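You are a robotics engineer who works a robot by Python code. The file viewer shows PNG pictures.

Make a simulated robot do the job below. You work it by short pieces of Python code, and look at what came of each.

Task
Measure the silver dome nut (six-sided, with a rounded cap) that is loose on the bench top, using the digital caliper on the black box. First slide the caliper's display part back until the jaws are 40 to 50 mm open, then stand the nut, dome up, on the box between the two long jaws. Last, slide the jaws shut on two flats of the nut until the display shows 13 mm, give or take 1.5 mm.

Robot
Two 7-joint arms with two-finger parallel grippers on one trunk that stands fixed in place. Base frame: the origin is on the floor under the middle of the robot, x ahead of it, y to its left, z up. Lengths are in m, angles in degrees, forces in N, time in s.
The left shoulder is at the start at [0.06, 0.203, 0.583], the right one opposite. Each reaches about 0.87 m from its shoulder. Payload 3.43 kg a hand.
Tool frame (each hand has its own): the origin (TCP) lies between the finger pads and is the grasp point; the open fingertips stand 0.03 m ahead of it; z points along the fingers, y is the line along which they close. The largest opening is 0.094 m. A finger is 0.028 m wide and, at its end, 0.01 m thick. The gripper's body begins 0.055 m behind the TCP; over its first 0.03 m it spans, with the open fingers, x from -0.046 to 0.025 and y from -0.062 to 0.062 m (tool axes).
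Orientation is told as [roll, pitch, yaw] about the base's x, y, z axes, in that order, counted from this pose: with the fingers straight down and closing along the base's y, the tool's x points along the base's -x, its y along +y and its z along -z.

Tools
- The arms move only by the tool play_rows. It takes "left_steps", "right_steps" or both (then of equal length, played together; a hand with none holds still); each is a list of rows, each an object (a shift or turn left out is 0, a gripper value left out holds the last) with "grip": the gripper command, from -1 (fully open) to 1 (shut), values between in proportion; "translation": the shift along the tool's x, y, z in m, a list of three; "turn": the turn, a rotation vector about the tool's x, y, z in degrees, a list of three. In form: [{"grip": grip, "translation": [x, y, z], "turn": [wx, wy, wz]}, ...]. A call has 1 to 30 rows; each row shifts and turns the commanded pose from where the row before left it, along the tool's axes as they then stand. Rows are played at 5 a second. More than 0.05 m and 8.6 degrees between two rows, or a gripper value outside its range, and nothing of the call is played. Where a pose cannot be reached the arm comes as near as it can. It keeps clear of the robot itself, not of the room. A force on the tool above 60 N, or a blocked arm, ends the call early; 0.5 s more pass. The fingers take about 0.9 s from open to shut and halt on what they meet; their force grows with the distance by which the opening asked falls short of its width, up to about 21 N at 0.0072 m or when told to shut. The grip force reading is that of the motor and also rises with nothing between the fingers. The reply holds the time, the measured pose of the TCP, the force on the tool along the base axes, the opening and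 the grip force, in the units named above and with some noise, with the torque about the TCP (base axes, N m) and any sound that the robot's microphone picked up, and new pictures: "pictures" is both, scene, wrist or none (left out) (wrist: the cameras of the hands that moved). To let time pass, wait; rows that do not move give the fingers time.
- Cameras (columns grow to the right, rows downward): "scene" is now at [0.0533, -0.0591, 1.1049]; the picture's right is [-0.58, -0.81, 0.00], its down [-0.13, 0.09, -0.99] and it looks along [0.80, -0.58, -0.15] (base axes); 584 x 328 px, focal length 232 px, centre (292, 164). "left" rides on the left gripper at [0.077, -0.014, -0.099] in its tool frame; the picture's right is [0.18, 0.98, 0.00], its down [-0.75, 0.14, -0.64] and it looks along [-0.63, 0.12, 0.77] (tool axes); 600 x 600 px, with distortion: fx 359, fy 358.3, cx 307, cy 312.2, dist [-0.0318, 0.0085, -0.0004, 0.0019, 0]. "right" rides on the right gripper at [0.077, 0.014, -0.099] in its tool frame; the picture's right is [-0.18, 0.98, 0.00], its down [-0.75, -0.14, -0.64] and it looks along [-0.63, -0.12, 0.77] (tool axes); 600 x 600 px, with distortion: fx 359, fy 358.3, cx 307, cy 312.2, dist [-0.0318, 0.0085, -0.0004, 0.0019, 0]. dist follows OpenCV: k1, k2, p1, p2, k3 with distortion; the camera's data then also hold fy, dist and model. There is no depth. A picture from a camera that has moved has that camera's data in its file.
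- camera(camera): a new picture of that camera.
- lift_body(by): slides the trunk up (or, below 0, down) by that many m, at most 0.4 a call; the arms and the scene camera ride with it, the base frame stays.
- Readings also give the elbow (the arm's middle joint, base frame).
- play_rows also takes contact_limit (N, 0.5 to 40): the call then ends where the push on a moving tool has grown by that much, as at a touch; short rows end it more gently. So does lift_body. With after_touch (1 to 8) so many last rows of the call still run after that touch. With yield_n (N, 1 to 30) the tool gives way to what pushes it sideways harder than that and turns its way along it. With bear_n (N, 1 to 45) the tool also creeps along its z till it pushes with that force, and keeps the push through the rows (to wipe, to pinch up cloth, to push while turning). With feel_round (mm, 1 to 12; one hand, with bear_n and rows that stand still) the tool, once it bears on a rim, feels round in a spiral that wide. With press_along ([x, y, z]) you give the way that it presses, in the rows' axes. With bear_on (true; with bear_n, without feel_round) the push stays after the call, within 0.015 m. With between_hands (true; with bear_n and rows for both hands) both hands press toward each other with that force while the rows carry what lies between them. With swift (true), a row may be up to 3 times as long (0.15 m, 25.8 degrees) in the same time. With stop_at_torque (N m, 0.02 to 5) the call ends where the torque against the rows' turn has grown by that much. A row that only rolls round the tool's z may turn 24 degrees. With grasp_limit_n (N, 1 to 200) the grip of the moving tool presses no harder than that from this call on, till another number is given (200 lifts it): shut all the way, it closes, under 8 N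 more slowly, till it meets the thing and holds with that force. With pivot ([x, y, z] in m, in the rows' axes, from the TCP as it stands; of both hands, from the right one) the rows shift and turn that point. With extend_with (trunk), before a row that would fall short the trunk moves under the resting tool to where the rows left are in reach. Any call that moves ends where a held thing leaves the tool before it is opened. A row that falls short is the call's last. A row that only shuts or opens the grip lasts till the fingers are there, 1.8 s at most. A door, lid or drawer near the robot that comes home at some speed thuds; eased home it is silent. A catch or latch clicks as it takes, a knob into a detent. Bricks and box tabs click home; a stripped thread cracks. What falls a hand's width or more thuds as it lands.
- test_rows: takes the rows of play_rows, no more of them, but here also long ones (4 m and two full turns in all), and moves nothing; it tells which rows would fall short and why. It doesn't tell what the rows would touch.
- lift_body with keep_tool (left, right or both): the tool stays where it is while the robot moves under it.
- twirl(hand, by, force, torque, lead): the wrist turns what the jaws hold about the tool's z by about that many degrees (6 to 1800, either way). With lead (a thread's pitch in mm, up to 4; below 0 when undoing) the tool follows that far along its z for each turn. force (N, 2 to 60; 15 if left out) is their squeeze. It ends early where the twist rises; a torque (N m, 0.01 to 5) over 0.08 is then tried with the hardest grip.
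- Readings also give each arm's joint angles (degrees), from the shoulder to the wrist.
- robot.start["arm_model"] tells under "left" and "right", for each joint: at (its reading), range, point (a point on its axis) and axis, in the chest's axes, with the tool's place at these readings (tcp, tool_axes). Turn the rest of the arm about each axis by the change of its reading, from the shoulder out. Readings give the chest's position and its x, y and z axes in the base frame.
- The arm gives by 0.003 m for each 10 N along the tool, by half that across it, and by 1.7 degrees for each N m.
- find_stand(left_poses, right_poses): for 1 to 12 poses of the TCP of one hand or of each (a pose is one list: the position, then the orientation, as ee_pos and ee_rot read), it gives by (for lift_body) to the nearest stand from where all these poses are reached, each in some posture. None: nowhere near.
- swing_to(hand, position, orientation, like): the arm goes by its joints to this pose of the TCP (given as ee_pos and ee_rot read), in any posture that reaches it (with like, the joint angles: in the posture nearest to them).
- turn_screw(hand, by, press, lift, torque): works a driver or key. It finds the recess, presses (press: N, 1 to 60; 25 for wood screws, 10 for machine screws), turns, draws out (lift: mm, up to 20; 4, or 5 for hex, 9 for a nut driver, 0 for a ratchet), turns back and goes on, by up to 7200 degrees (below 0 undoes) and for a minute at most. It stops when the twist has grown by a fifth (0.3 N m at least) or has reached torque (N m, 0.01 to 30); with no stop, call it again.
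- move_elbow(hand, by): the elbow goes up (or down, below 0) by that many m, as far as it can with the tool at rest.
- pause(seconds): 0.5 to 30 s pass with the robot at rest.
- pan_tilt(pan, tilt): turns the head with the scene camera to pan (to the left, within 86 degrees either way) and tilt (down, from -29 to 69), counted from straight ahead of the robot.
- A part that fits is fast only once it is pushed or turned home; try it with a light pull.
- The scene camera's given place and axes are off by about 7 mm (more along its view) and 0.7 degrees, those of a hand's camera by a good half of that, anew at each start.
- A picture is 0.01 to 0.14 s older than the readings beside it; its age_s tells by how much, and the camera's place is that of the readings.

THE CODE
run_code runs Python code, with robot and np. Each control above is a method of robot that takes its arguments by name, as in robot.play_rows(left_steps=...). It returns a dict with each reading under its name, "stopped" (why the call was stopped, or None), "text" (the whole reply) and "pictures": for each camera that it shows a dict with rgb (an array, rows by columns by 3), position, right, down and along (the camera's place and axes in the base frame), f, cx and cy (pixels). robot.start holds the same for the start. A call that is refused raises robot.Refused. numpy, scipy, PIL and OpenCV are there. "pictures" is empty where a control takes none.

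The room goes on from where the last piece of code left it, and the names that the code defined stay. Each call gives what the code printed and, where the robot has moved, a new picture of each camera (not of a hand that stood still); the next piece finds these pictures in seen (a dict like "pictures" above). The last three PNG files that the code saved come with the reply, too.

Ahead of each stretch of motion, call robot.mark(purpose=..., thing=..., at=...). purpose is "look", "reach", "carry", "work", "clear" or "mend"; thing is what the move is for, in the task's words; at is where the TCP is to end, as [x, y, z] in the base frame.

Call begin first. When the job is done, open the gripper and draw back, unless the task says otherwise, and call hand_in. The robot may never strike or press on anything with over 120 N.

Request:
begin()

```text
The code runs in /workdir/runs/start0.
time_s: 0.0
left_ee_pos: [0.424, 0.2035, 0.8575]
left_ee_rot: [0.1, 0.1, 0.1]
left_ft_force: [-1.1, -0.4, -0.2]
left_torque: [0.05, 0.02, 0.0]
left_width: 0.0942
left_grasp_force: 0.0
left_joint angles: [-21.3, 11.5, 4.0, 62.8, -20.6, 113.2, 18.3]
left_elbow: [0.1533, 0.2811, 0.9049]
right_ee_pos: [0.1507, -0.4748, 0.8561]
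right_ee_rot: [0.2, 0.0, 0.0]
right_ft_force: [-0.6, 0.3, -0.1]
right_torque: [-0.02, 0.01, -0.02]
right_width: 0.0939
right_grasp_force: 0.1
right_joint angles: [71.3, -25.2, 9.5, 78.5, -5.4, 108.5, -64.7]
right_elbow: [0.0288, -0.2083, 0.9238]
trunk travel left (down, up): [-0.138, 0.112]
chest position: [-0.0003, -0.0016, 0.5828]
chest axes: [[1.0, 0.0, -0.0013], [0.0, 1.0, 0.0003], [0.0013, -0.0003, 1.0]]
head pan, tilt: [-35.6, 8.8]
at 0 s; pictures: scene, right, left
```

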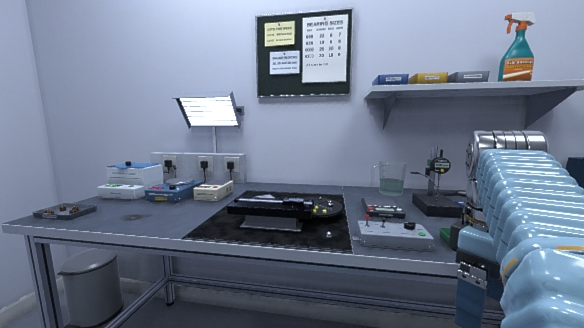

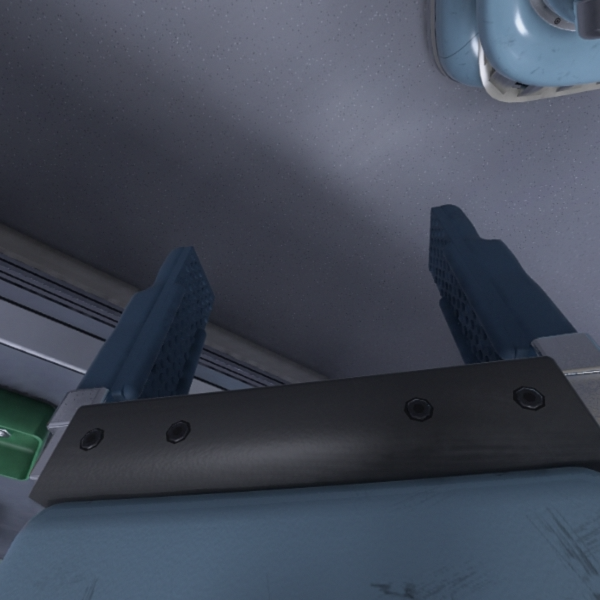

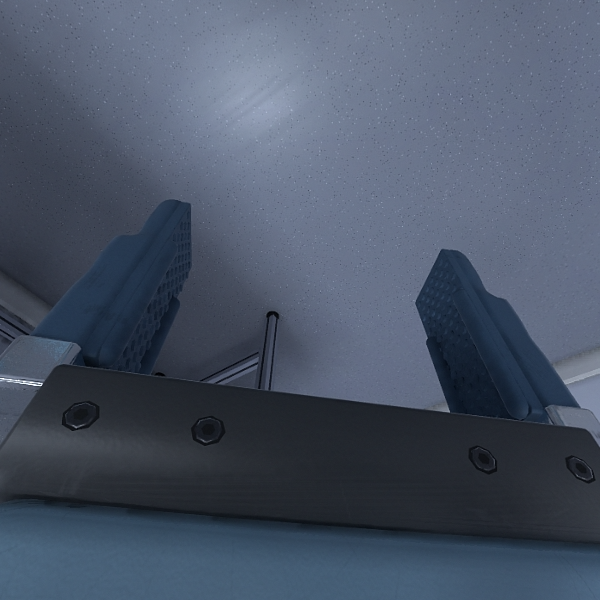

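```python
from PIL import Image
import cv2
s=robot.start
print(s.keys())
for k,v in s['pictures'].items():
    print(k,{a:(b if a!='rgb' else b.shape) for a,b in v.items()})
print(s['arm_model'])
im=s['pictures']['scene']['rgb']
Image.fromarray(im[160:280,170:400]).resize((1380,720),Image.LANCZOS).save('a.png')
print([m for m in dir(robot) if not m.startswith('_')])
```

```text
dict_keys(['stopped', 'text', 'time_s', 'left_ee_pos', 'left_ee_rot', 'left_ft_force', 'left_torque', 'left_width', 'left_grasp_force', 'left_joint angles', 'left_elbow', 'right_ee_pos', 'right_ee_rot', 'right_ft_force', 'right_torque', 'right_width', 'right_grasp_force', 'right_joint angles', 'right_elbow', 'trunk travel left (down, up)', 'chest position', 'chest axes', 'head pan, tilt', 'pictures', 'arm_model'])
scene {'position': array([ 0.0533, -0.0591,  1.1049]), 'right': array([-5.824e-01, -8.129e-01,  5.000e-04]), 'down': array([-0.1258,  0.0896, -0.988 ]), 'along': array([ 0.8031, -0.5755, -0.1544]), 'f': 231.9, 'cx': 292.0, 'cy': 164.0, 'age_s': 0.051, 'rgb': (328, 584, 3)}
right {'position': array([ 0.0728, -0.461 ,  0.9565]), 'right': array([0.1844, 0.9828, 0.    ]), 'down': array([ 0.7529, -0.1412,  0.6428]), 'along': array([ 0.6318, -0.1185, -0.766 ]), 'f': 359.0, 'cx': 307.0, 'cy': 312.2, 'fy': 358.3, 'dist': array([-0.0318,  0.0085, -0.0004,  0.0019,  0.    ]), 'model': 'radial', 'age_s': 0.038, 'rgb': (600, 600, 3)}
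left {'position': array([0.3466, 0.1879, 0.9546]), 'right': array([-1.832e-01,  9.831e-01, -1.000e-04]), 'down': array([0.7545, 0.1406, 0.6411]), 'along': array([ 0.6302,  0.1173, -0.7675]), 'f': 359.0, 'cx': 307.0, 'cy': 312.2, 'fy': 358.3, 'dist': array([-0.0318,  0.0085, -0.0004,  0.0019,  0.    ]), 'model': 'radial', 'age_s': 0.054, 'rgb': (600, 600, 3)}
{'left': {'at': [-21.29, 11.48, 4.03, 62.77, -20.6, 113.25, 18.34], 'range': [[-129.0, 129.0], [-84.0, 118.0], [-147.0, 147.0], [2.0, 147.0], [-164.0, 164.0], [-115.0, 115.0], [-172.0, 172.0]], 'point': [[0.0595, 0.1475, -0.151], [0.0593, 0.203, 0.0011], [0.0782, 0.2307, 0.0984], [0.1548, 0.2783, 0.3241], [0.2344, 0.2654, 0.3956], [0.4221, 0.2032, 0.481], [0.4222, 0.2032, 0.4109]], 'axis': [[-0.0012, 0.3432, 0.9393], [0.3634, 0.8752, -0.3194], [-0.1842, -0.2685, -0.9455], [0.4268, 0.8447, -0.323], [-0.8716, 0.2889, -0.3961], [0.3146, 0.9492, 0.0001], [-0.0015, 0.0004, 1.0]], 'slides': [False, False, False, False, False, False, False], 'tcp': [0.4224, 0.2031, 0.2759], 'tool_axes': [[-1.0, -0.0001, -0.0015], [-0.0001, 1.0, -0.0004], [0.0015, -0.0004, -1.0]]}, 'right': {'at': [71.32, -25.25, 9.47, 78.46, -5.43, 108.51, -64.66], 'range': [[-129.0, 129.0], [-84.0, 118.0], [-147.0, 147.0], [2.0, 147.0], [-164.0, 164.0], [-115.0, 115.0], [-172.0, 172.0]], 'point': [[0.0595, -0.1472, -0.1509], [0.0593, -0.2026, 0.0012], [0.0451, -0.1954, 0.1029], [0.0281, -0.2111, 0.3448], [0.061, -0.289, 0.4116], [0.1482, -0.4735, 0.4805], [0.1484, -0.4736, 0.4105]], 'axis': [[0.0012, 0.3426, -0.9395], [0.9472, 0.3009, 0.1109], [-0.1379, 0.0697, 0.988], [0.8866, 0.4534, 0.0917], [0.4051, -0.8567, 0.3194], [0.9038, 0.428, 0.002], [0.0027, -0.001, -1.0]], 'slides': [False, False, False, False, False, False, False], 'tcp': [0.1488, -0.4737, 0.2755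], 'tool_axes': [[-1.0, -0.0001, -0.0027], [-0.0001, 1.0, -0.001], [0.0027, -0.001, -1.0]]}}
['Refused', 'start']
at 0 s; pictures: a.png
```

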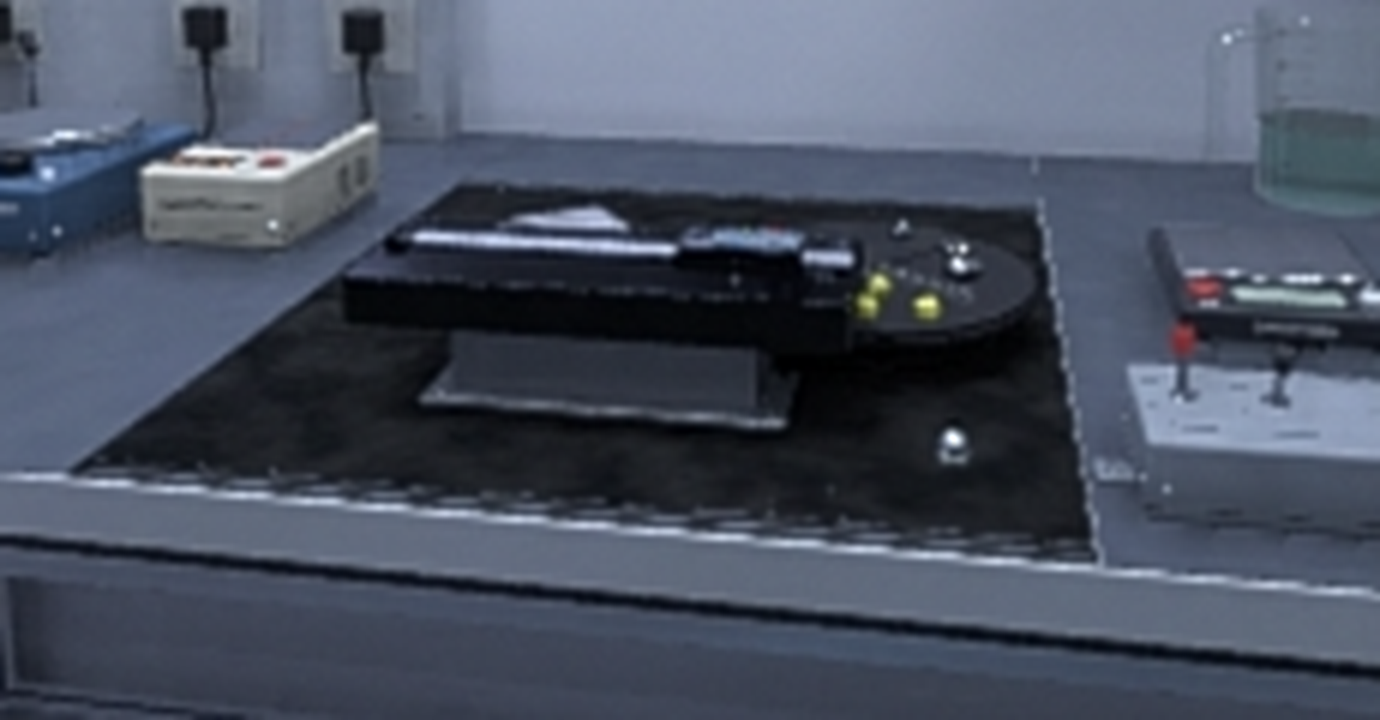

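```python
from scipy.spatial.transform import Rotation as Rot
def grab(cam,n=6):
    ims=[];p=None
    for i in range(n):
        r=robot.camera(camera=cam); p=r['pictures'][cam]; ims.append(p['rgb'].astype(np.float32))
    p=dict(p); p['rgb']=np.clip(np.mean(ims,0),0,255).astype(np.uint8); p['f32']=np.mean(ims,0)
    return p
def ray(p,u,v):
    if 'dist' in p:
        K=np.array([[p['f'],0,p['cx']],[0,p['fy'],p['cy']],[0,0,1.]])
        x,y=cv2.undistortPoints(np.array([[[u,v]]],float),K,np.array(p['dist'],float))[0,0]
    else:
        x=(u-p['cx'])/p['f'];y=(v-p['cy'])/p['f']
    d=np.array(p['right'])*x+np.array(p['down'])*y+np.array(p['along'])
    return np.array(p['position']),d/np.linalg.norm(d)
def onz(p,u,v,z):
    o,d=ray(p,u,v); return o+d*(z-o[2])/d[2]
def proj(p,P):
    P=np.atleast_2d(P)-np.array(p['position'])
    c=np.stack([P@p['right'],P@p['down'],P@p['along']],1)
    if 'dist' in p:
        K=np.array([[p['f'],0,p['cx']],[0,p['fy'],p['cy']],[0,0,1.]])
        return cv2.projectPoints(c,np.zeros(3),np.zeros(3),K,np.array(p['dist'],float))[0][:,0]
    return np.stack([c[:,0]/c[:,2]*p['f']+p['cx'],c[:,1]/c[:,2]*p['f']+p['cy']],1)
def tri(obs):
    A=np.zeros((3,3));b=np.zeros(3);rs=[]
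    for p,u,v in obs:
        o,d=ray(p,u,v);M=np.eye(3)-np.outer(d,d);A+=M;b+=M@o;rs.append((o,M))
    X=np.linalg.solve(A,b)
    return X,[float(np.linalg.norm(M@(X-o))) for o,M in rs]
def crop(p,x0,y0,x1,y1,k,name,gamma=1.0,step=None):
    from PIL import ImageDraw
    a=p['f32'] if 'f32' in p else p['rgb'].astype(np.float32)
    a=255*(a[y0:y1,x0:x1]/255)**gamma
    a=cv2.resize(a,None,fx=k,fy=k,interpolation=cv2.INTER_CUBIC)
    I=Image.fromarray(np.clip(a,0,255).astype(np.uint8))
    if step:
        d=ImageDraw.Draw(I)
        for x in range((x0//step+1)*step,x1,step):
            X=(x-x0+.5)*k; d.line([(X,0),(X,8)],fill=(255,255,0)); d.text((X+2,8),str(x),fill=(255,255,0))
            for y in range((y0//step+1)*step,y1,step):
                Y=(y-y0+.5)*k; d.ellipse([X-1,Y-1,X+1,Y+1],fill=(255,255,0))
        for y in range((y0//step+1)*step,y1,step):
            Y=(y-y0+.5)*k; d.line([(0,Y),(8,Y)],fill=(255,255,0)); d.text((10,Y-5),str(y),fill=(255,255,0))
    I.save(name)
S0=grab('scene',10); R0=grab('right',4)
crop(S0,205,180,365,260,8,'a.png',0.6,10)
crop(S0,0,150,584,328,3,'b.png',0.8,20)
crop(R0,0,200,330,520,3,'c.png',0.8,20)
```

```text
at 0 s; pictures: a.png, b.png, c.png
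```

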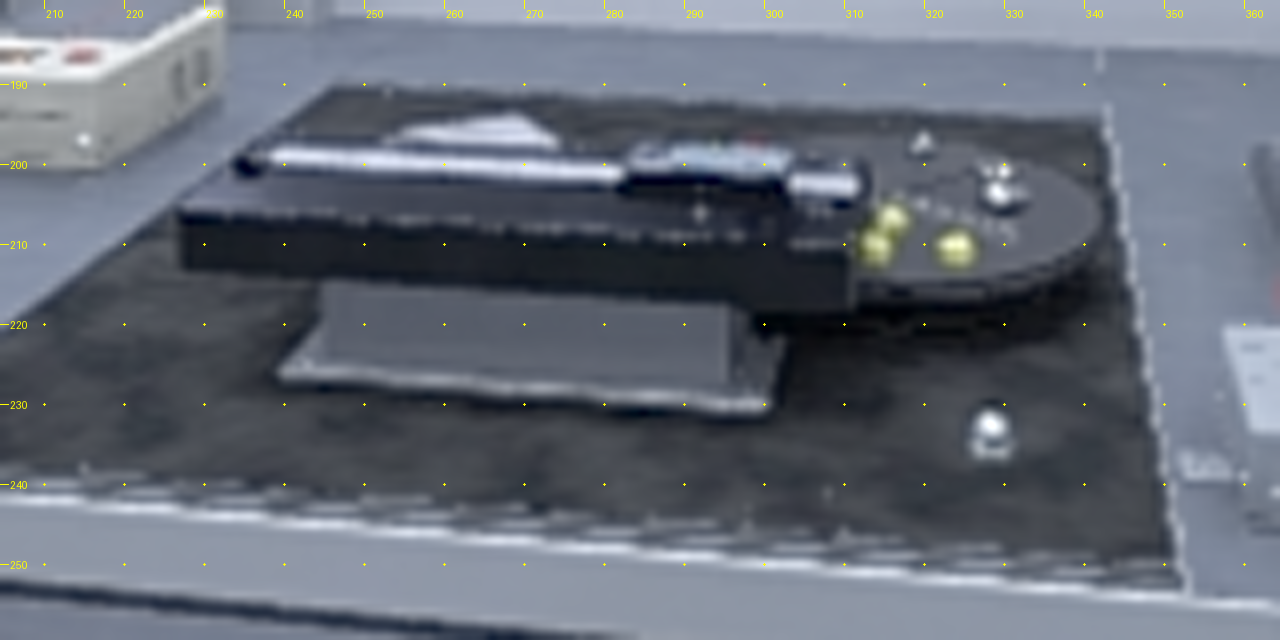

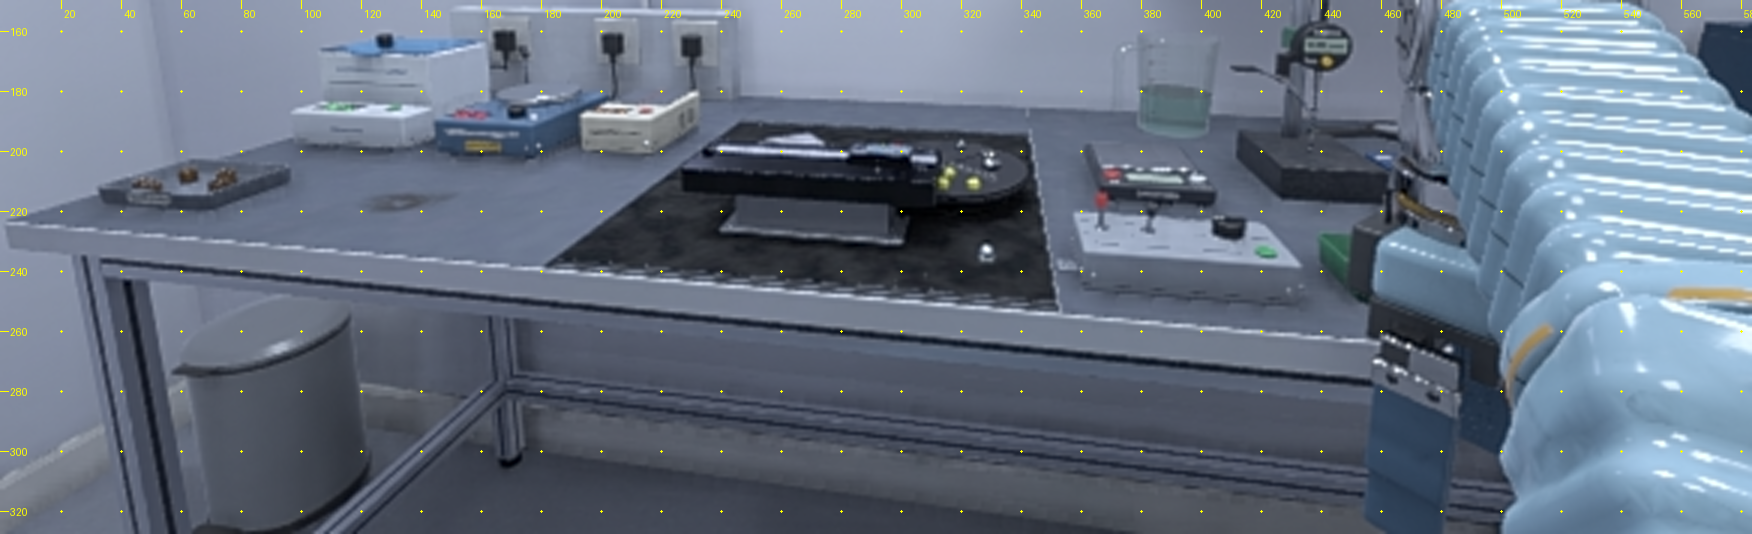

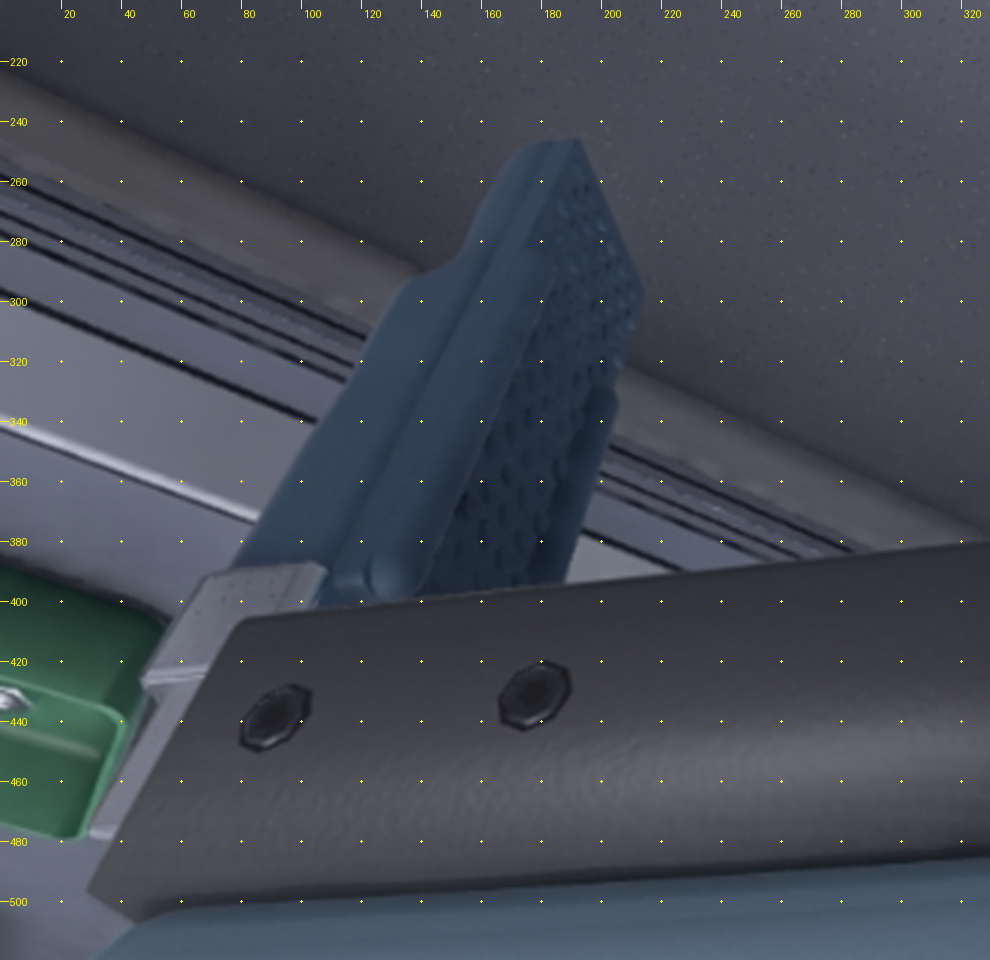

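```python
np.set_printoptions(precision=4,suppress=True)
for z in [0.74,0.78,0.8,0.82,0.84,0.86,0.88,0.9]:
    a=onz(S0,210,241.8,z);b=onz(S0,360,254.8,z)
    c=onz(R0,2,340.5,z);d=onz(R0,84,372.5,z)
    t=(b-a)/np.linalg.norm(b-a);n=np.array([-t[1],t[0],0])
    print(z,a,b,np.degrees(np.arctan2(t[1],t[0])),n@a,n@c,n@d, 'nut',onz(S0,328.5,236,z))
print(onz(S0,169.5,304,0))
```

```text
0.74 [ 0.7792 -0.2528  0.74  ] [ 0.4465 -0.5843  0.74  ] -135.10117952271744 0.7290437507647787 0.7036760667744533 0.7063005785431473 nut [ 0.5854 -0.5938  0.74  ]
0.78 [ 0.6996 -0.2316  0.78  ] [ 0.4034 -0.5267  0.78  ] -135.10117952271744 0.6578398231045124 0.6434934683628095 0.6456330818832461 nut [ 0.5271 -0.5352  0.78  ]
0.8 [ 0.6598 -0.2209  0.8   ] [ 0.3818 -0.4979  0.8   ] -135.10117952271744 0.6222378592743794 0.6134021691569879 0.6152993335532956 nut [ 0.4979 -0.5059  0.8   ]
0.82 [ 0.62   -0.2103  0.82  ] [ 0.3603 -0.4691  0.82  ] -135.10117952271744 0.5866358954442465 0.5833108699511662 0.5849655852233452 nut [ 0.4688 -0.4766  0.82  ]
0.84 [ 0.5802 -0.1997  0.84  ] [ 0.3387 -0.4404  0.84  ] -135.10117952271744 0.5510339316141135 0.5532195707453444 0.5546318368933946 nut [ 0.4396 -0.4473  0.84  ]
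0.86 [ 0.5405 -0.1891  0.86  ] [ 0.3172 -0.4116  0.86  ] -135.10117952271744 0.5154319677839806 0.5231282715395227 0.5242980885634441 nut [ 0.4104 -0.418   0.86  ]
0.88 [ 0.5007 -0.1785  0.88  ] [ 0.2956 -0.3828  0.88  ] -135.10117952271742 0.47983000395384756 0.4930369723337007 0.4939643402334933 nut [ 0.3813 -0.3887  0.88  ]
0.9 [ 0.4609 -0.1679  0.9   ] [ 0.2741 -0.354   0.9   ] -135.10117952271744 0.4442280401237144 0.46294567312787893 0.4636305919035427 nut [ 0.3521 -0.3593  0.9   ]
[ 1.5755 -0.1944  0.    ]
at 0 s; pictures: none, as the robot has not moved
```

```python
F=np.array([0.706,-0.708,0]);Rt=np.array([-0.708,-0.706,0])
z=0.83
for n,(u,v) in dict(bl=(239.5,227),br=(300.5,231),rear=(300,184.5)).items():
    P=onz(S0,u,v,z);print(n,P,P@F,P@Rt)
for zz in [0.88,0.89,0.9]:
  for n,(u,v) in dict(tl=(227,205.5),tr=(310.5,210),disp=(295,200)).items():
    P=onz(S0,u,v,zz);print(n,P,P@F,P@Rt)
for poses in ([[0.53,-0.42,0.93,0,0,-45],[0.455,-0.46,0.86,0,0,-45]],[[0.53,-0.42,1.0,0,0,-45]],[[0.53,-0.42,1.0,0,-20,-45]],[[0.55,-0.45,0.93,0,-20,-45]]):
    try:
        print(robot.find_stand(right_poses=poses)['text'])
    except Exception as e: print(e)
```

```text
bl [ 0.6388 -0.2977  0.83  ] 0.6617904291563621 -0.24207473957231568
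br [ 0.5192 -0.4212  0.83  ] 0.6647820928900046 -0.07019157754201072
rear [ 0.9311 -0.7365  0.83  ] 1.1788053842037944 -0.1392914532566734
tl [ 0.6939 -0.2842  0.88  ] 0.6911041783103457 -0.2906606997543462
tr [ 0.523  -0.4588  0.88  ] 0.6940416706216855 -0.04640053060272313
disp [ 0.6204 -0.4772  0.88  ] 0.7758196542273382 -0.10235396199939309
tl [ 0.6654 -0.2742  0.89  ] 0.6639084656242475 -0.27755937028550015
tr [ 0.5021 -0.441   0.89  ] 0.6667153446714105 -0.04416003568930727
disp [ 0.5952 -0.4586  0.89  ] 0.7448571351420854 -0.09762554216838411
tl [ 0.6369 -0.2642  0.9   ] 0.6367127529381494 -0.26445804081665425
tr [ 0.4812 -0.4232  0.9   ] 0.6393890187211354 -0.04191954077589141
disp [ 0.57 -0.44  0.9 ] 0.7138946160568324 -0.09289712233737506
by: None
by: None
by: None
by: None
at 0 s; pictures: scene
```

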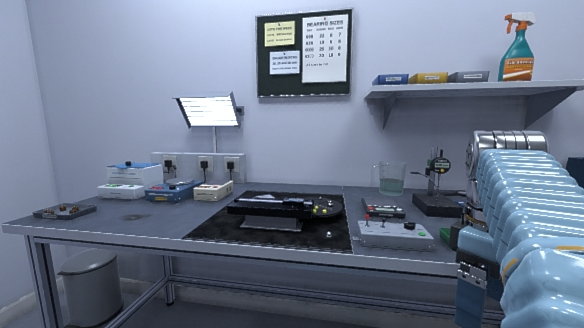

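```python
from scipy.optimize import least_squares
AM=robot.start['arm_model']
R_0=np.diag([-1.,1,-1])
def rpy2R(rpy): return Rot.from_euler('xyz',rpy,degrees=True).as_matrix()@R_0
def R2rpy(R): return Rot.from_matrix(R@R_0.T).as_euler('xyz',degrees=True)
def fk(hand,q,chest=(0,-0.0016,0.5828),full=False):
    m=AM[hand];R=np.eye(3);t=np.zeros(3);pts=[]
    for i in range(7):
        a=np.array(m['axis'][i]);a=a/np.linalg.norm(a);p=np.array(m['point'][i])
        pts.append(R@p+t)
        Ri=Rot.from_rotvec(a*np.radians(q[i]-m['at'][i])).as_matrix();ti=p-Ri@p
        t=R@ti+t;R=R@Ri
    P=R@np.array(m['tcp'])+t+np.array(chest);RR=R@np.array(m['tool_axes']).T
    if full: return P,RR,np.array(pts)+np.array(chest)
    return P,RR
def ik(hand,P,R,q0,chest,w=1e-4):
    m=AM[hand];lo=np.array(m['range'])[:,0]+1;hi=np.array(m['range'])[:,1]-1
    q0=np.clip(q0,lo+.01,hi-.01)
    def res(q):
        p,r=fk(hand,q,chest)
        return np.r_[(p-P)*10,Rot.from_matrix(r@R.T).as_rotvec(),w*np.radians(q-q0)]
    s=least_squares(res,q0,bounds=(lo,hi),x_scale=50)
    p,r=fk(hand,s.x,chest)
    return s.x,np.linalg.norm(p-P),np.degrees(np.linalg.norm(Rot.from_matrix(r@R.T).as_rotvec()))
qR=np.array(robot.start['right_joint angles']);qL=np.array(robot.start['left_joint angles'])
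print(fk('right',qR))
for P in ([0.595,-0.459,0.92],[0.455,-0.46,0.86]):
  for ch in (0.69,):
    for pitch in (0,-10,-20,-30,-40,-50,-60):
        q,e,ea=ik('right',np.array(P),rpy2R([0,pitch,-45]),qR,(0,-0.0016,ch))
        print(P,ch,pitch,q.round(0),round(e,4),round(ea,1))
```

```text
(array([ 0.1492, -0.4754,  0.8579]), array([[-1.    , -0.002 ,  0.0027],
       [-0.002 ,  1.    ,  0.0004],
       [-0.0027,  0.0004, -1.    ]]))
[0.595, -0.459, 0.92] 0.69 0 [ 12.  40.  25.  13. -46. 107.  25.] 0.016 17.5
[0.595, -0.459, 0.92] 0.69 -10 [ 10.  40.  21.  13. -47. 105.  24.] 0.0091 10.1
[0.595, -0.459, 0.92] 0.69 -20 [  8.  40.  14.  13. -45. 103.  23.] 0.0023 2.6
[0.595, -0.459, 0.92] 0.69 -30 [  6.  26.   5.  42. -40.  85.  33.] 0.0 0.0
[0.595, -0.459, 0.92] 0.69 -40 [ 13.  19.  15.  60. -52.  72.  43.] 0.0 0.0
[0.595, -0.459, 0.92] 0.69 -50 [ 19.  14.  23.  73. -64.  62.  54.] 0.0 0.0
[0.595, -0.459, 0.92] 0.69 -60 [ 26.  11.  30.  83. -78.  55.  68.] 0.0 0.0
[0.455, -0.46, 0.86] 0.69 0 [ 29.  14.  17.  63. -24.  99.  28.] 0.0 0.0
[0.455, -0.46, 0.86] 0.69 -10 [ 35.   7.  25.  74. -28.  87.  31.] 0.0 0.0
[0.455, -0.46, 0.86] 0.69 -20 [ 45.   1.  35.  84. -31.  75.  34.] 0.0 0.0
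[0.455, -0.46, 0.86] 0.69 -30 [ 61.  -6.  46.  93. -32.  61.  36.] 0.0 0.0
[0.455, -0.46, 0.86] 0.69 -40 [ 91. -24.  59. 102.  -8.  42.  19.] 0.0 0.0
[0.455, -0.46, 0.86] 0.69 -50 [ 93. -33.  56. 110.   3.  27.  11.] 0.0 0.0
[0.455, -0.46, 0.86] 0.69 -60 [ 94. -38.  54. 118.  16.  13.  -0.] 0.0 0.0
at 0 s; pictures: none, as the robot has not moved
```

```python
robot.mark(purpose="reach",thing="caliper's display part",at=[0.151,-0.475,0.966])
r=robot.lift_body(by=0.11);print(r['text'])
S1=grab('scene',10)
crop(S1,200,205,360,295,8,'a.png',0.6,10)
```

```text
time_s: 1.9
left_ee_pos: [0.4258, 0.2036, 0.9661]
left_ee_rot: [0.1, 0.1, 0.1]
left_ft_force: [-1.0, -0.5, 1.1]
left_torque: [-0.01, 0.02, -0.01]
left_width: 0.0942
left_grasp_force: 0.0
left_joint angles: [-21.5, 11.5, 3.6, 62.9, -20.5, 113.1, 18.3]
left_elbow: [0.1569, 0.2773, 1.0159]
right_ee_pos: [0.1519, -0.474, 0.9642]
right_ee_rot: [0.2, 0.1, 0.0]
right_ft_force: [0.8, 0.3, 0.3]
right_torque: [-0.01, 0.02, 0.0]
right_width: 0.0939
right_grasp_force: 0.1
right_joint angles: [71.4, -25.2, 9.5, 78.6, -5.5, 108.4, -64.6]
right_elbow: [0.0298, -0.2082, 1.0344]
trunk travel left (down, up): [-0.248, 0.002]
chest position: [0.0002, -0.0003, 0.6912]
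chest axes: [[1.0, 0.0, -0.0013], [0.0, 1.0, 0.0004], [0.0013, -0.0004, 1.0]]
head pan, tilt: [-35.6, 8.8]
at 2 s; pictures: scene, right, left, a.png
```

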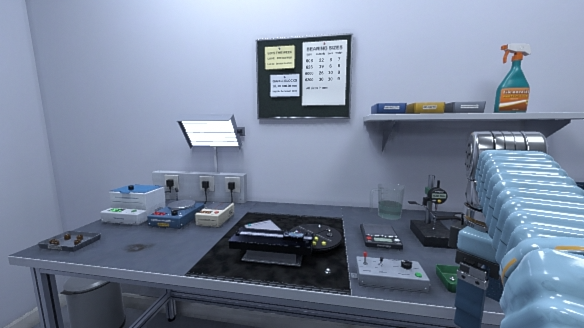

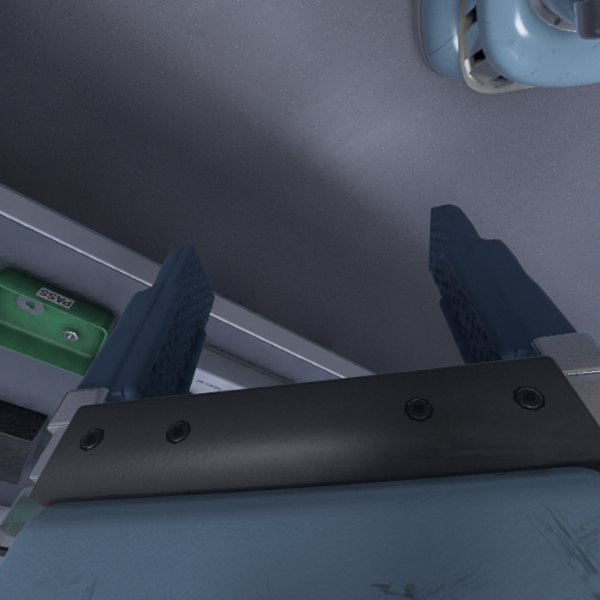

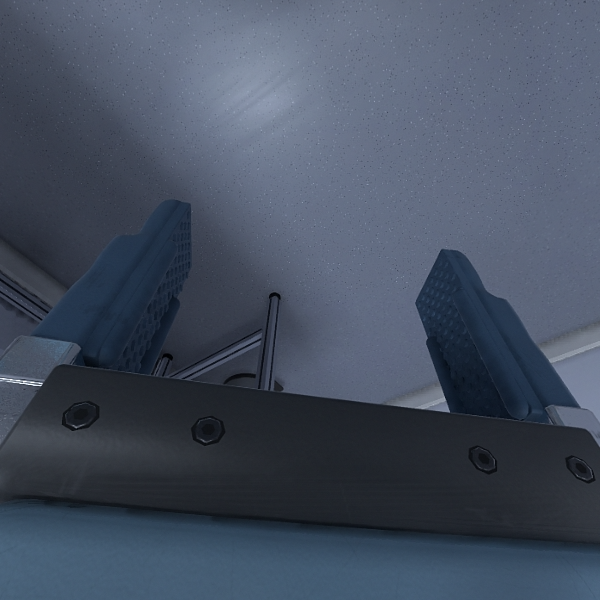

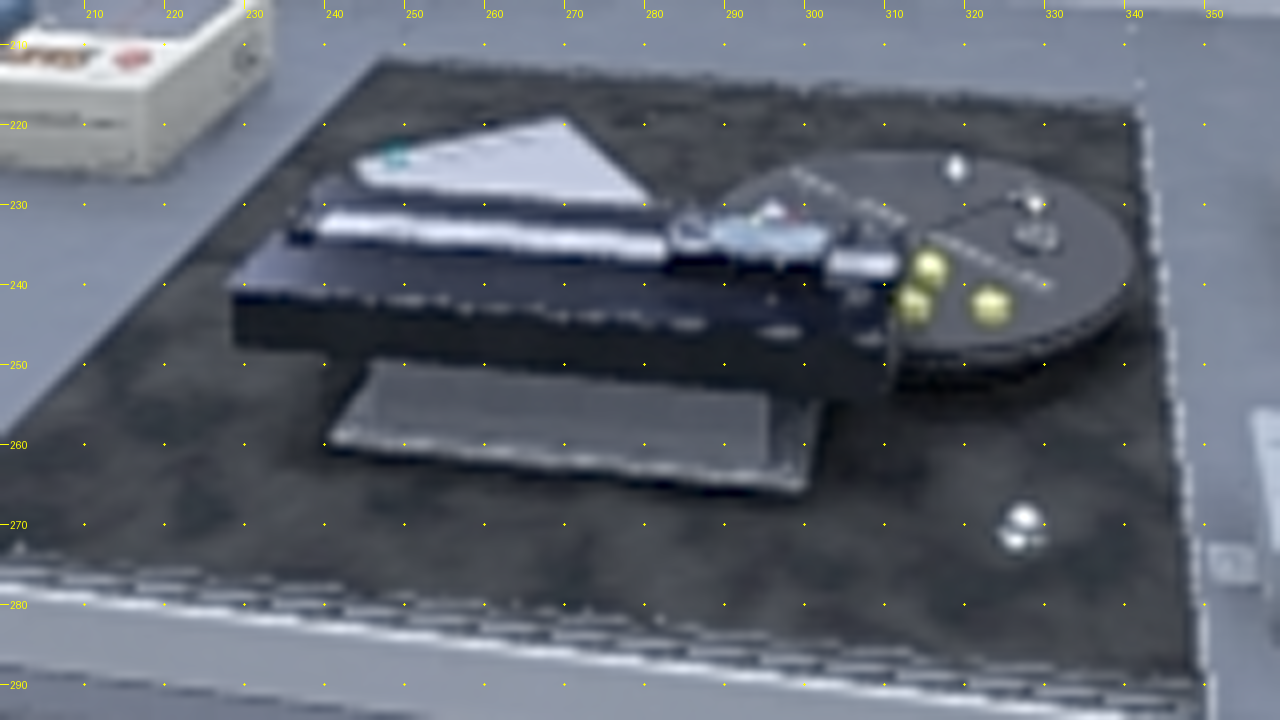

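```python
def B(P): return np.array([P@F,P@Rt,P[2]])
def W(f,r,z): return F*f+Rt*r+np.array([0,0,z])
F=F/np.linalg.norm(F);Rt=Rt/np.linalg.norm(Rt)
pairs=dict(nutdome=((328.5,232.5),(327.4,269.2)),tl=((226.8,205.5),(228.3,240.5)),bl=((227.3,213),(228.7,247.5)),br=((310.8,218.3),(310.3,254)),
 basel=((239.5,226.5),(241,259.3)),baser=((300.5,230.3),(300,265.2)),y3=((324,210.2),(323.3,242.5)),beaml=((238.5,198.8),(239.5,232.3)),beamr=((311.5,202.7),(311.2,237.5)),
 disp=((295.5,199.5),(295.5,234)),matr=((352.5,253),(350.5,295)),matfl=((246,190),(247,212)),matfr=((342.5,194.5),(342,217.5)))
for k,(a,b) in pairs.items():
    X,e=tri([(S0,*a),(S1,*b)]);print(k,X,B(X),np.round(e,4))
R1=grab('right',4)
X,e=tri([(R0,3,432.5),(R1,71,335)]);print(X,B(X),e)
crop(S1,225,215,325,260,14,'a.png',0.4,10)
crop(S1,340,180,500,310,7,'b.png',0.7,10)
```

```text
nutdome [ 0.4843 -0.4915  0.8198] [0.69   0.0041 0.8198] [0.0003 0.0003]
tl [ 0.6995 -0.2854  0.8782] [ 0.696  -0.2937  0.8782] [0.0001 0.0001]
bl [ 0.7022 -0.2868  0.8539] [ 0.6989 -0.2947  0.8539] [0.0002 0.0002]
br [ 0.5359 -0.4712  0.8487] [ 0.712  -0.0468  0.8487] [0.0001 0.0001]
basel [ 0.7013 -0.3238  0.8022] [ 0.7245 -0.268   0.8022] [0.0005 0.0005]
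baser [ 0.5562 -0.4494  0.8105] [ 0.711  -0.0765  0.8105] [0.0005 0.0005]
y3 [ 0.5697 -0.5549  0.845 ] [ 0.7952 -0.0116  0.845 ] [0. 0.]
beaml [ 0.7141 -0.3281  0.8871] [ 0.7366 -0.274   0.8871] [0.0003 0.0003]
beamr [ 0.5587 -0.4929  0.8848] [ 0.7435 -0.0475  0.8848] [0.0002 0.0002]
disp [ 0.5935 -0.4594  0.8918] [ 0.7444 -0.0959  0.8918] [0.0001 0.0001]
matr [ 0.3838 -0.4716  0.8127] [0.6049 0.0612 0.8127] [0.0003 0.0003]
matfl [ 1.0553 -0.5077  0.811 ] [ 1.1047 -0.3888  0.811 ] [0.0007 0.0007]
matfr [ 0.7509 -0.8434  0.8041] [1.1274 0.0638 0.8041] [0.0006 0.0006]
[ 0.2701 -0.7365  0.8097] [0.7123 0.3288 0.8097] [0.0003131113487248651, 0.0003131113487247997]
at 2 s; pictures: a.png, b.png
```

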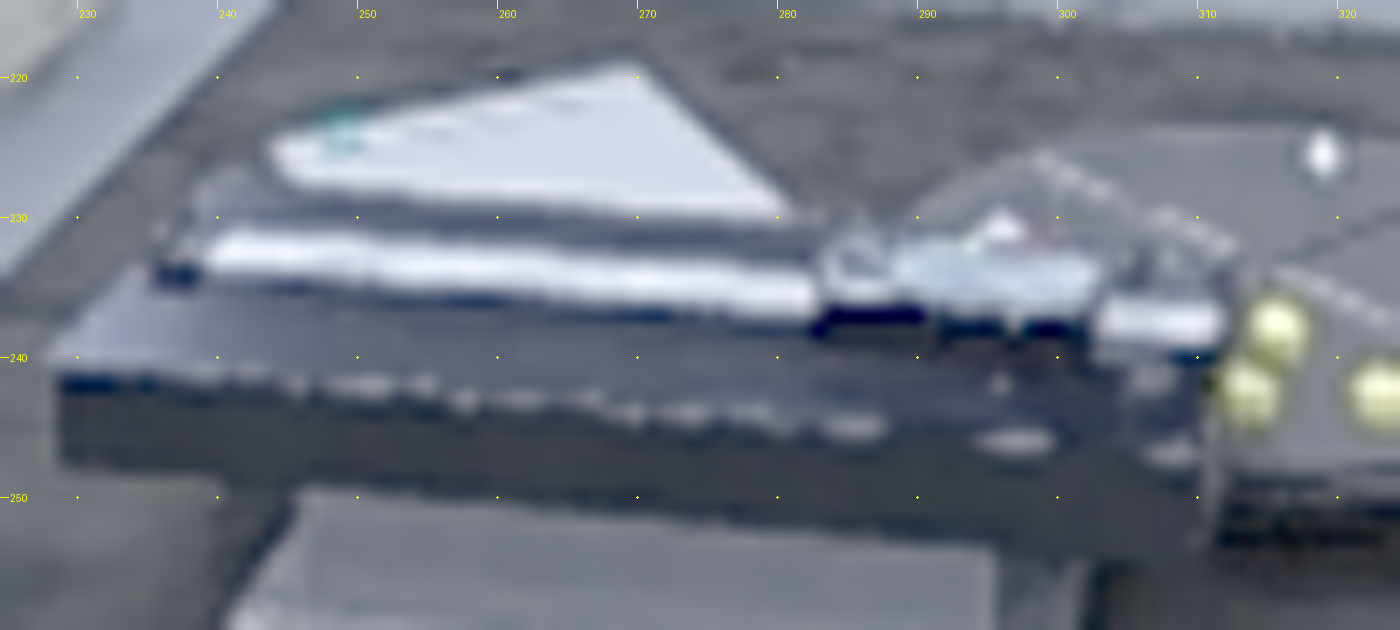

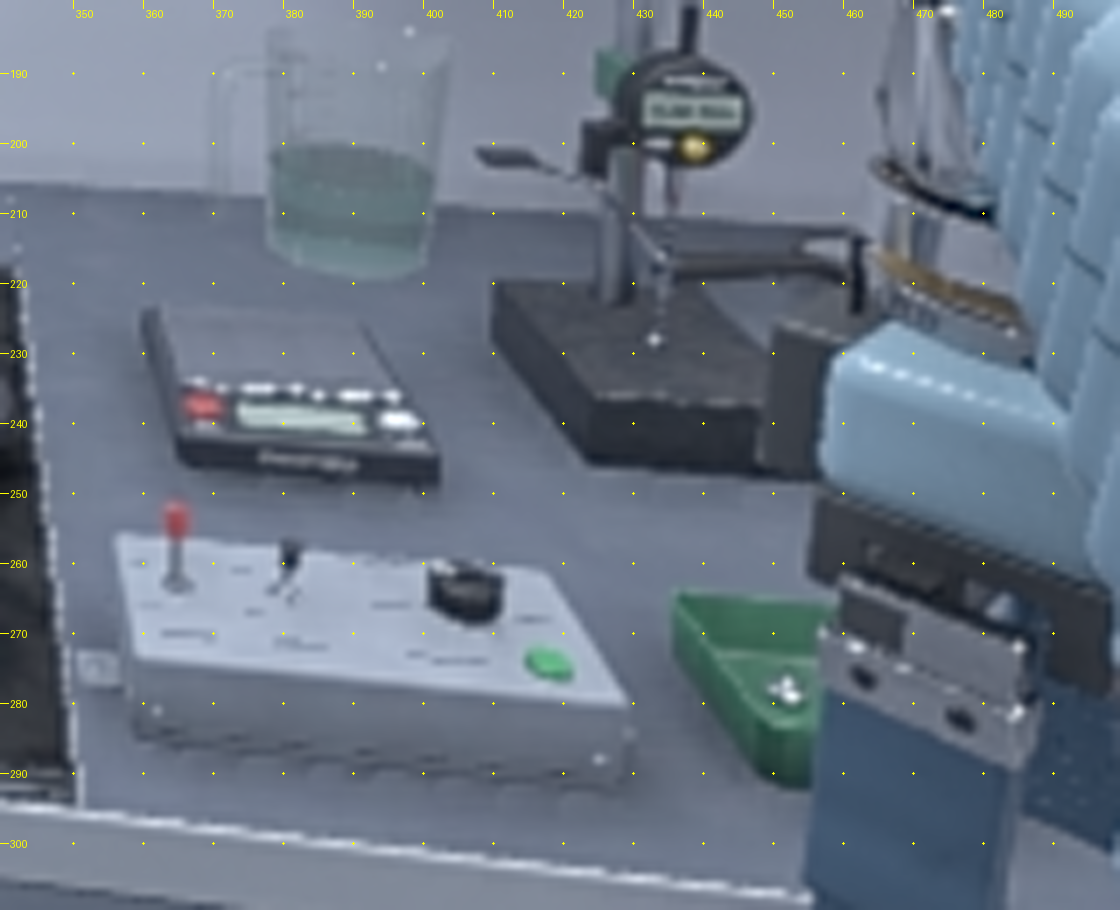

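```python
Z=np.array([0,0,1.])
CH=np.array(r['chest position'])
def Rtool(p,yaw=0,roll=0):
    # fingers lean forward by p; camera on the far/upper side; yaw ccw from bench normal
    Fy=Rot.from_euler('z',yaw,degrees=True).apply(F);p=np.radians(p)
    z=np.sin(p)*Fy-np.cos(p)*Z;x=np.cos(p)*Fy+np.sin(p)*Z
    return np.stack([x,np.cross(z,x),z],1)
last=r
def cur(): return np.array(last['right_ee_pos']),rpy2R(last['right_ee_rot'])
def rows_from(poses,P0,R0_,grips=None):
    rows=[];P,R=P0,R0_
    for i,(Pn,Rn) in enumerate(poses):
        row=dict(translation=[float(a) for a in R.T@(Pn-P)],turn=[float(a) for a in Rot.from_matrix(R.T@Rn).as_rotvec(degrees=True)])
        if grips is not None and grips[i] is not None: row['grip']=float(grips[i])
        rows.append(row);P,R=Pn,Rn
    return rows
def slerp(Ra,Rb,t): return Ra@Rot.from_rotvec(Rot.from_matrix(Ra.T@Rb).as_rotvec()*t).as_matrix()
def ease(n,a=0.25):
    t=(np.arange(n)+.5)/n;v=np.minimum(1,np.minimum(t,1-t)/a);return np.cumsum(v)/v.sum()
def bez(pts,t):
    pts=[np.array(p,float) for p in pts]
    while len(pts)>1: pts=[a*(1-t)+b*t for a,b in zip(pts[:-1],pts[1:])]
    return pts[0]
q0=np.array([10,25,10,45,-45,80,-147.])
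for nm,P,ps in [('pre',W(0.73,-0.085,0.975),(30,35,40,45)),('disp',W(0.735,-0.096,0.915),(18,22,26,30)),('disp open',W(0.735,-0.145,0.915),(22,26,30,34)),('place',W(0.715,-0.085,0.91),(12,16,20,25)),('nut',W(0.69,0.004,0.845),(0,10,20,25))]:
    for p in ps:
        q,e,ea=ik('right',P,Rtool(p),q0,CH);print(nm,p,q.round(0),round(e,4),round(ea,1))
P0,Rc=cur();P1=W(0.73,-0.085,0.975);Rp=Rtool(42)
poses=[(bez([P0,(P0+P1)/2+np.array([-0.0,0.02,0.02]),P1],t),slerp(Rc,Rp,t)) for t in ease(23,0.2)]
q=np.array(last['right_joint angles'])
for P,R in poses[::2]:
    q,e,ea=ik('right',P,R,q,CH,1e-3);print(B(P),R2rpy(R).round(0),q.round(0),round(e,4),round(ea,1))
rows=rows_from(poses,P0,Rc)
print(max(np.linalg.norm(x['turn']) for x in rows))
print(robot.test_rows(right_steps=rows)['text'])
```

```text
pre 30 [   2.   36.    4.   13.  -43.  101. -158.] 0.0001 0.1
pre 35 [   5.   24.   10.   38.  -47.   88. -148.] 0.0 0.0
pre 40 [   6.   19.   10.   49.  -49.   80. -144.] 0.0 0.0
pre 45 [   6.   15.   10.   57.  -53.   73. -139.] 0.0 0.0
disp 18 [   6.   40.    2.   13.  -34.  105. -158.] 0.0014 1.5
disp 22 [   9.   33.   11.   29.  -41.   97. -151.] 0.0 0.0
disp 26 [   9.   27.   11.   40.  -42.   89. -147.] 0.0 0.0
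disp 30 [   9.   23.   10.   49.  -43.   83. -144.] 0.0 0.0
disp open 22 [   1.   43.    1.   13.  -36.  100. -153.] 0.002 2.3
disp open 26 [   3.   38.   10.   23.  -45.   96. -149.] 0.0 0.0
disp open 30 [   4.   31.   10.   38.  -46.   87. -143.] 0.0 0.0
disp open 34 [   4.   27.   10.   46.  -48.   81. -139.] 0.0 0.0
place 12 [   7.   40.   -2.   13.  -28.  111. -158.] 0.0009 1.0
place 16 [  10.   31.   12.   31.  -38.  102. -151.] 0.0 0.0
place 20 [  11.   26.   12.   41.  -38.   94. -148.] 0.0 0.0
place 25 [  11.   21.   11.   51.  -40.   86. -145.] 0.0 0.0
nut 0 [  25.   21.   10.   52.  -23.  101. -156.] 0.0 0.0
nut 10 [  23.   14.    7.   65.  -25.   86. -154.] 0.0 0.0
nut 20 [  20.    7.    5.   77.  -30.   73. -150.] 0.0 0.0
nut 25 [  19.    4.    4.   82.  -33.   67. -147.] 0.0 0.0
[0.4444 0.2251 0.9645] [-0.  0.  1.] [ 71. -25.  11.  79.  -6. 108. -64.] 0.0 0.0
[0.4567 0.2091 0.9668] [-2.  1.  7.] [ 70. -25.  14.  78.  -8. 107. -66.] 0.0 0.0
[0.4817 0.1776 0.9708] [-6.  4. 19.] [ 68. -23.  22.  78. -12. 105. -69.] 0.0 0.0
[0.511  0.1419 0.9746] [-10.   8.  32.] [ 65. -19.  31.  76. -19. 102. -73.] 0.0 0.0
[0.541  0.1069 0.9774] [-13.  13.  45.] [ 63. -15.  40.  74. -26. 100. -78.] 0.0 0.0
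[0.5716 0.0725 0.9793] [-15.  19.  59.] [ 60.  -9.  49.  72. -36.  99. -83.] 0.0 0.0
[0.6029 0.0388 0.9802] [-15.  25.  73.] [ 54.  -1.  55.  69. -47.  98. -89.] 0.0 0.0
[0.6349 0.0058 0.9802] [-14.  30.  87.] [ 48.   6.  58.  67. -57.  97. -98.] 0.0 0.0
[ 0.6675 -0.0266  0.9793] [-11.  35. 103.] [  42.   12.   59.   63.  -65.   95. -109.] 0.0 0.0
[ 0.7005 -0.058   0.9774] [ -6.  39. 119.] [  37.   18.   59.   58.  -71.   91. -123.] 0.0 0.0
[ 0.7226 -0.0783  0.9757] [ -2.  41. 131.] [  34.   22.   59.   54.  -74.   88. -133.] 0.0 0.0
[ 0.73  -0.085  0.975] [  0.  42. 135.] [  33.   24.   59.   53.  -75.   88. -136.] 0.0 0.0
7.492187147701398
every row is in reach
at 2 s; pictures: scene
```

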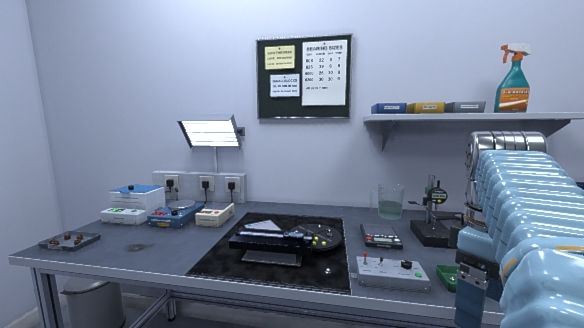

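```python
robot.mark(purpose="reach",thing="caliper's display part",at=[float(a) for a in P1])
last=robot.play_rows(right_steps=rows);print(last['text'])
cmdP,cmdR=P1.copy(),Rp.copy()
R2=grab('right',8)
crop(R2,100,100,500,400,3,'a.png',0.6,20)
```

```text
time_s: 7.8
left_ee_pos: [0.4245, 0.2025, 0.9657]
left_ee_rot: [0.1, 0.1, 0.1]
left_ft_force: [-0.2, -0.1, -0.1]
left_torque: [0.02, 0.0, 0.0]
left_width: 0.0942
left_grasp_force: 0.1
left_joint angles: [-21.6, 11.3, 3.6, 63.0, -20.5, 113.2, 18.3]
left_elbow: [0.1563, 0.2773, 1.0182]
right_ee_pos: [0.5745, -0.4564, 0.9802]
right_ee_rot: [0.1, 42.3, 135.1]
right_ft_force: [-0.2, -0.3, 1.1]
right_torque: [-0.01, -0.02, 0.01]
right_width: 0.0939
right_grasp_force: 0.0
right_joint angles: [34.4, 24.0, 63.2, 52.6, -77.3, 89.0, -136.2]
right_elbow: [0.2039, -0.367, 0.9623]
right joints allow a turn about the tool's z of: [310.0, -30.0]
trunk travel left (down, up): [-0.248, 0.002]
chest position: [0.002, -0.001, 0.6934]
chest axes: [[1.0, 0.0, -0.0022], [0.0, 1.0, 0.0005], [0.0022, -0.0005, 1.0]]
head pan, tilt: [-35.6, 8.8]
at 8 s; pictures: scene, right, a.png
```

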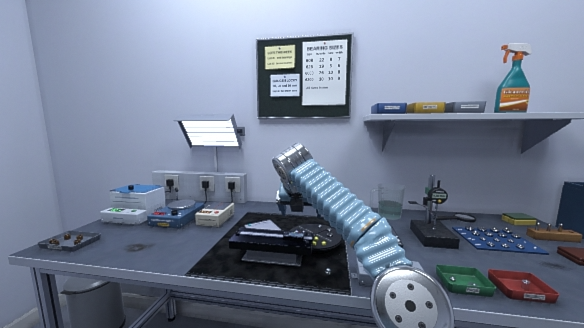

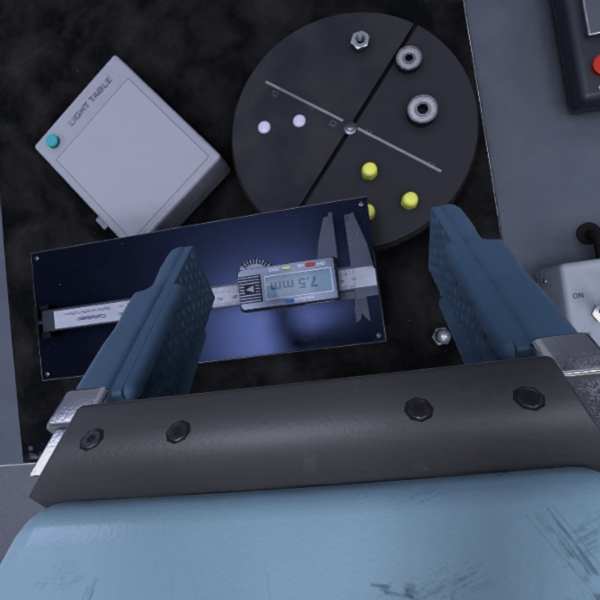

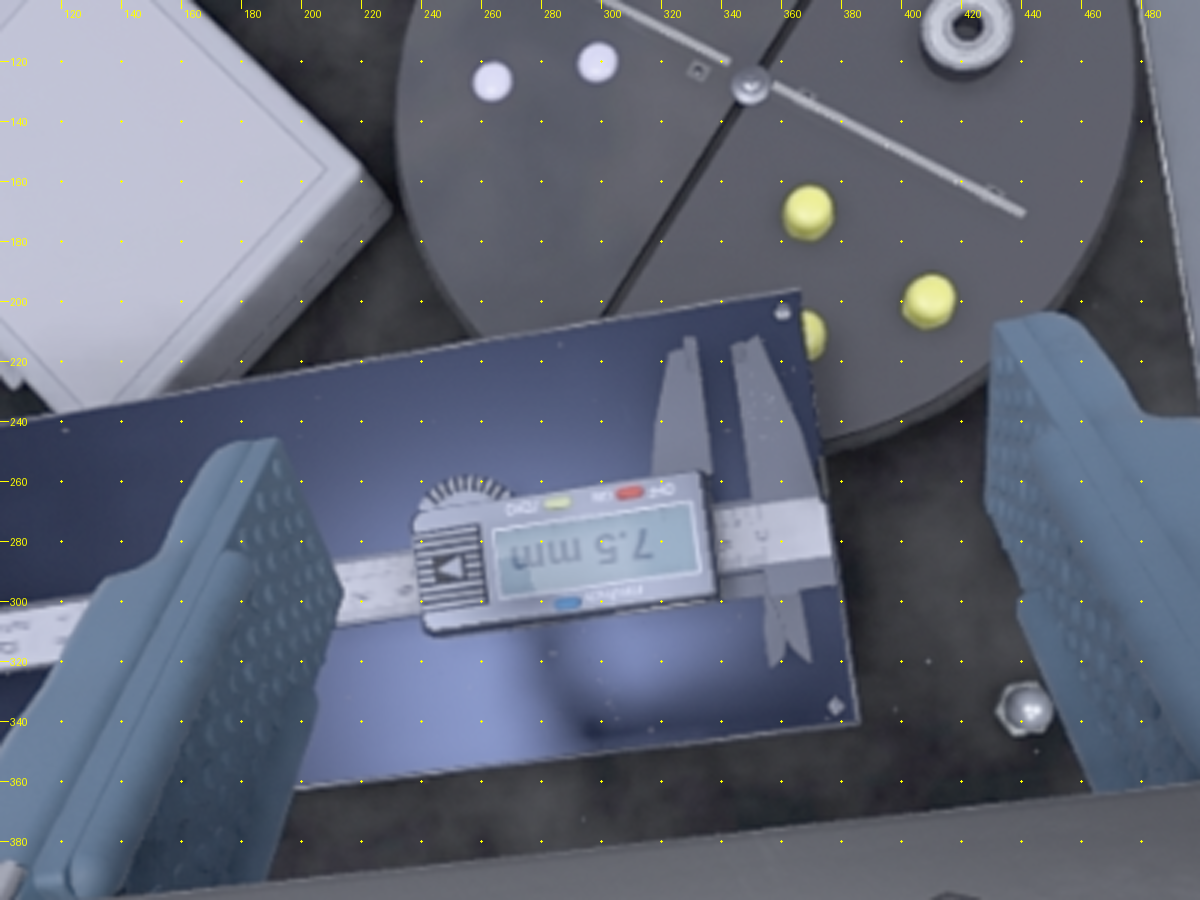

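```python
print({k:v for k,v in R2.items() if k not in('rgb','f32')})
S2=grab('scene',10)
crop(R2,225,190,395,350,7,'a.png',0.6,10)
crop(R2,20,240,180,390,7,'b.png',0.5,10)
crop(R2,420,315,465,360,20,'c.png',0.7,5)
ps=[robot.camera(camera='right') for i in range(8)]
print(ps[0]['text'])
print(np.array([p['pictures']['right']['position'] for p in ps]))
```

```text
{'position': array([ 0.5561, -0.4612,  1.1066]), 'right': array([-0.7909, -0.5995, -0.1224]), 'down': array([-0.6007,  0.7988, -0.0312]), 'along': array([ 0.1164,  0.0489, -0.992 ]), 'f': 359.0, 'cx': 307.0, 'cy': 312.2, 'fy': 358.3, 'dist': array([-0.0318,  0.0085, -0.0004,  0.0019,  0.    ]), 'model': 'radial', 'age_s': 0.022}
taken
[[ 0.5561 -0.4612  1.1066]
 [ 0.5561 -0.4612  1.1066]
 [ 0.5561 -0.4612  1.1066]
 [ 0.5561 -0.4612  1.1066]
 [ 0.5561 -0.4612  1.1066]
 [ 0.5561 -0.4612  1.1066]
 [ 0.5561 -0.4612  1.1066]
 [ 0.5561 -0.4612  1.1066]]
at 8 s; pictures: a.png, b.png, c.png
```

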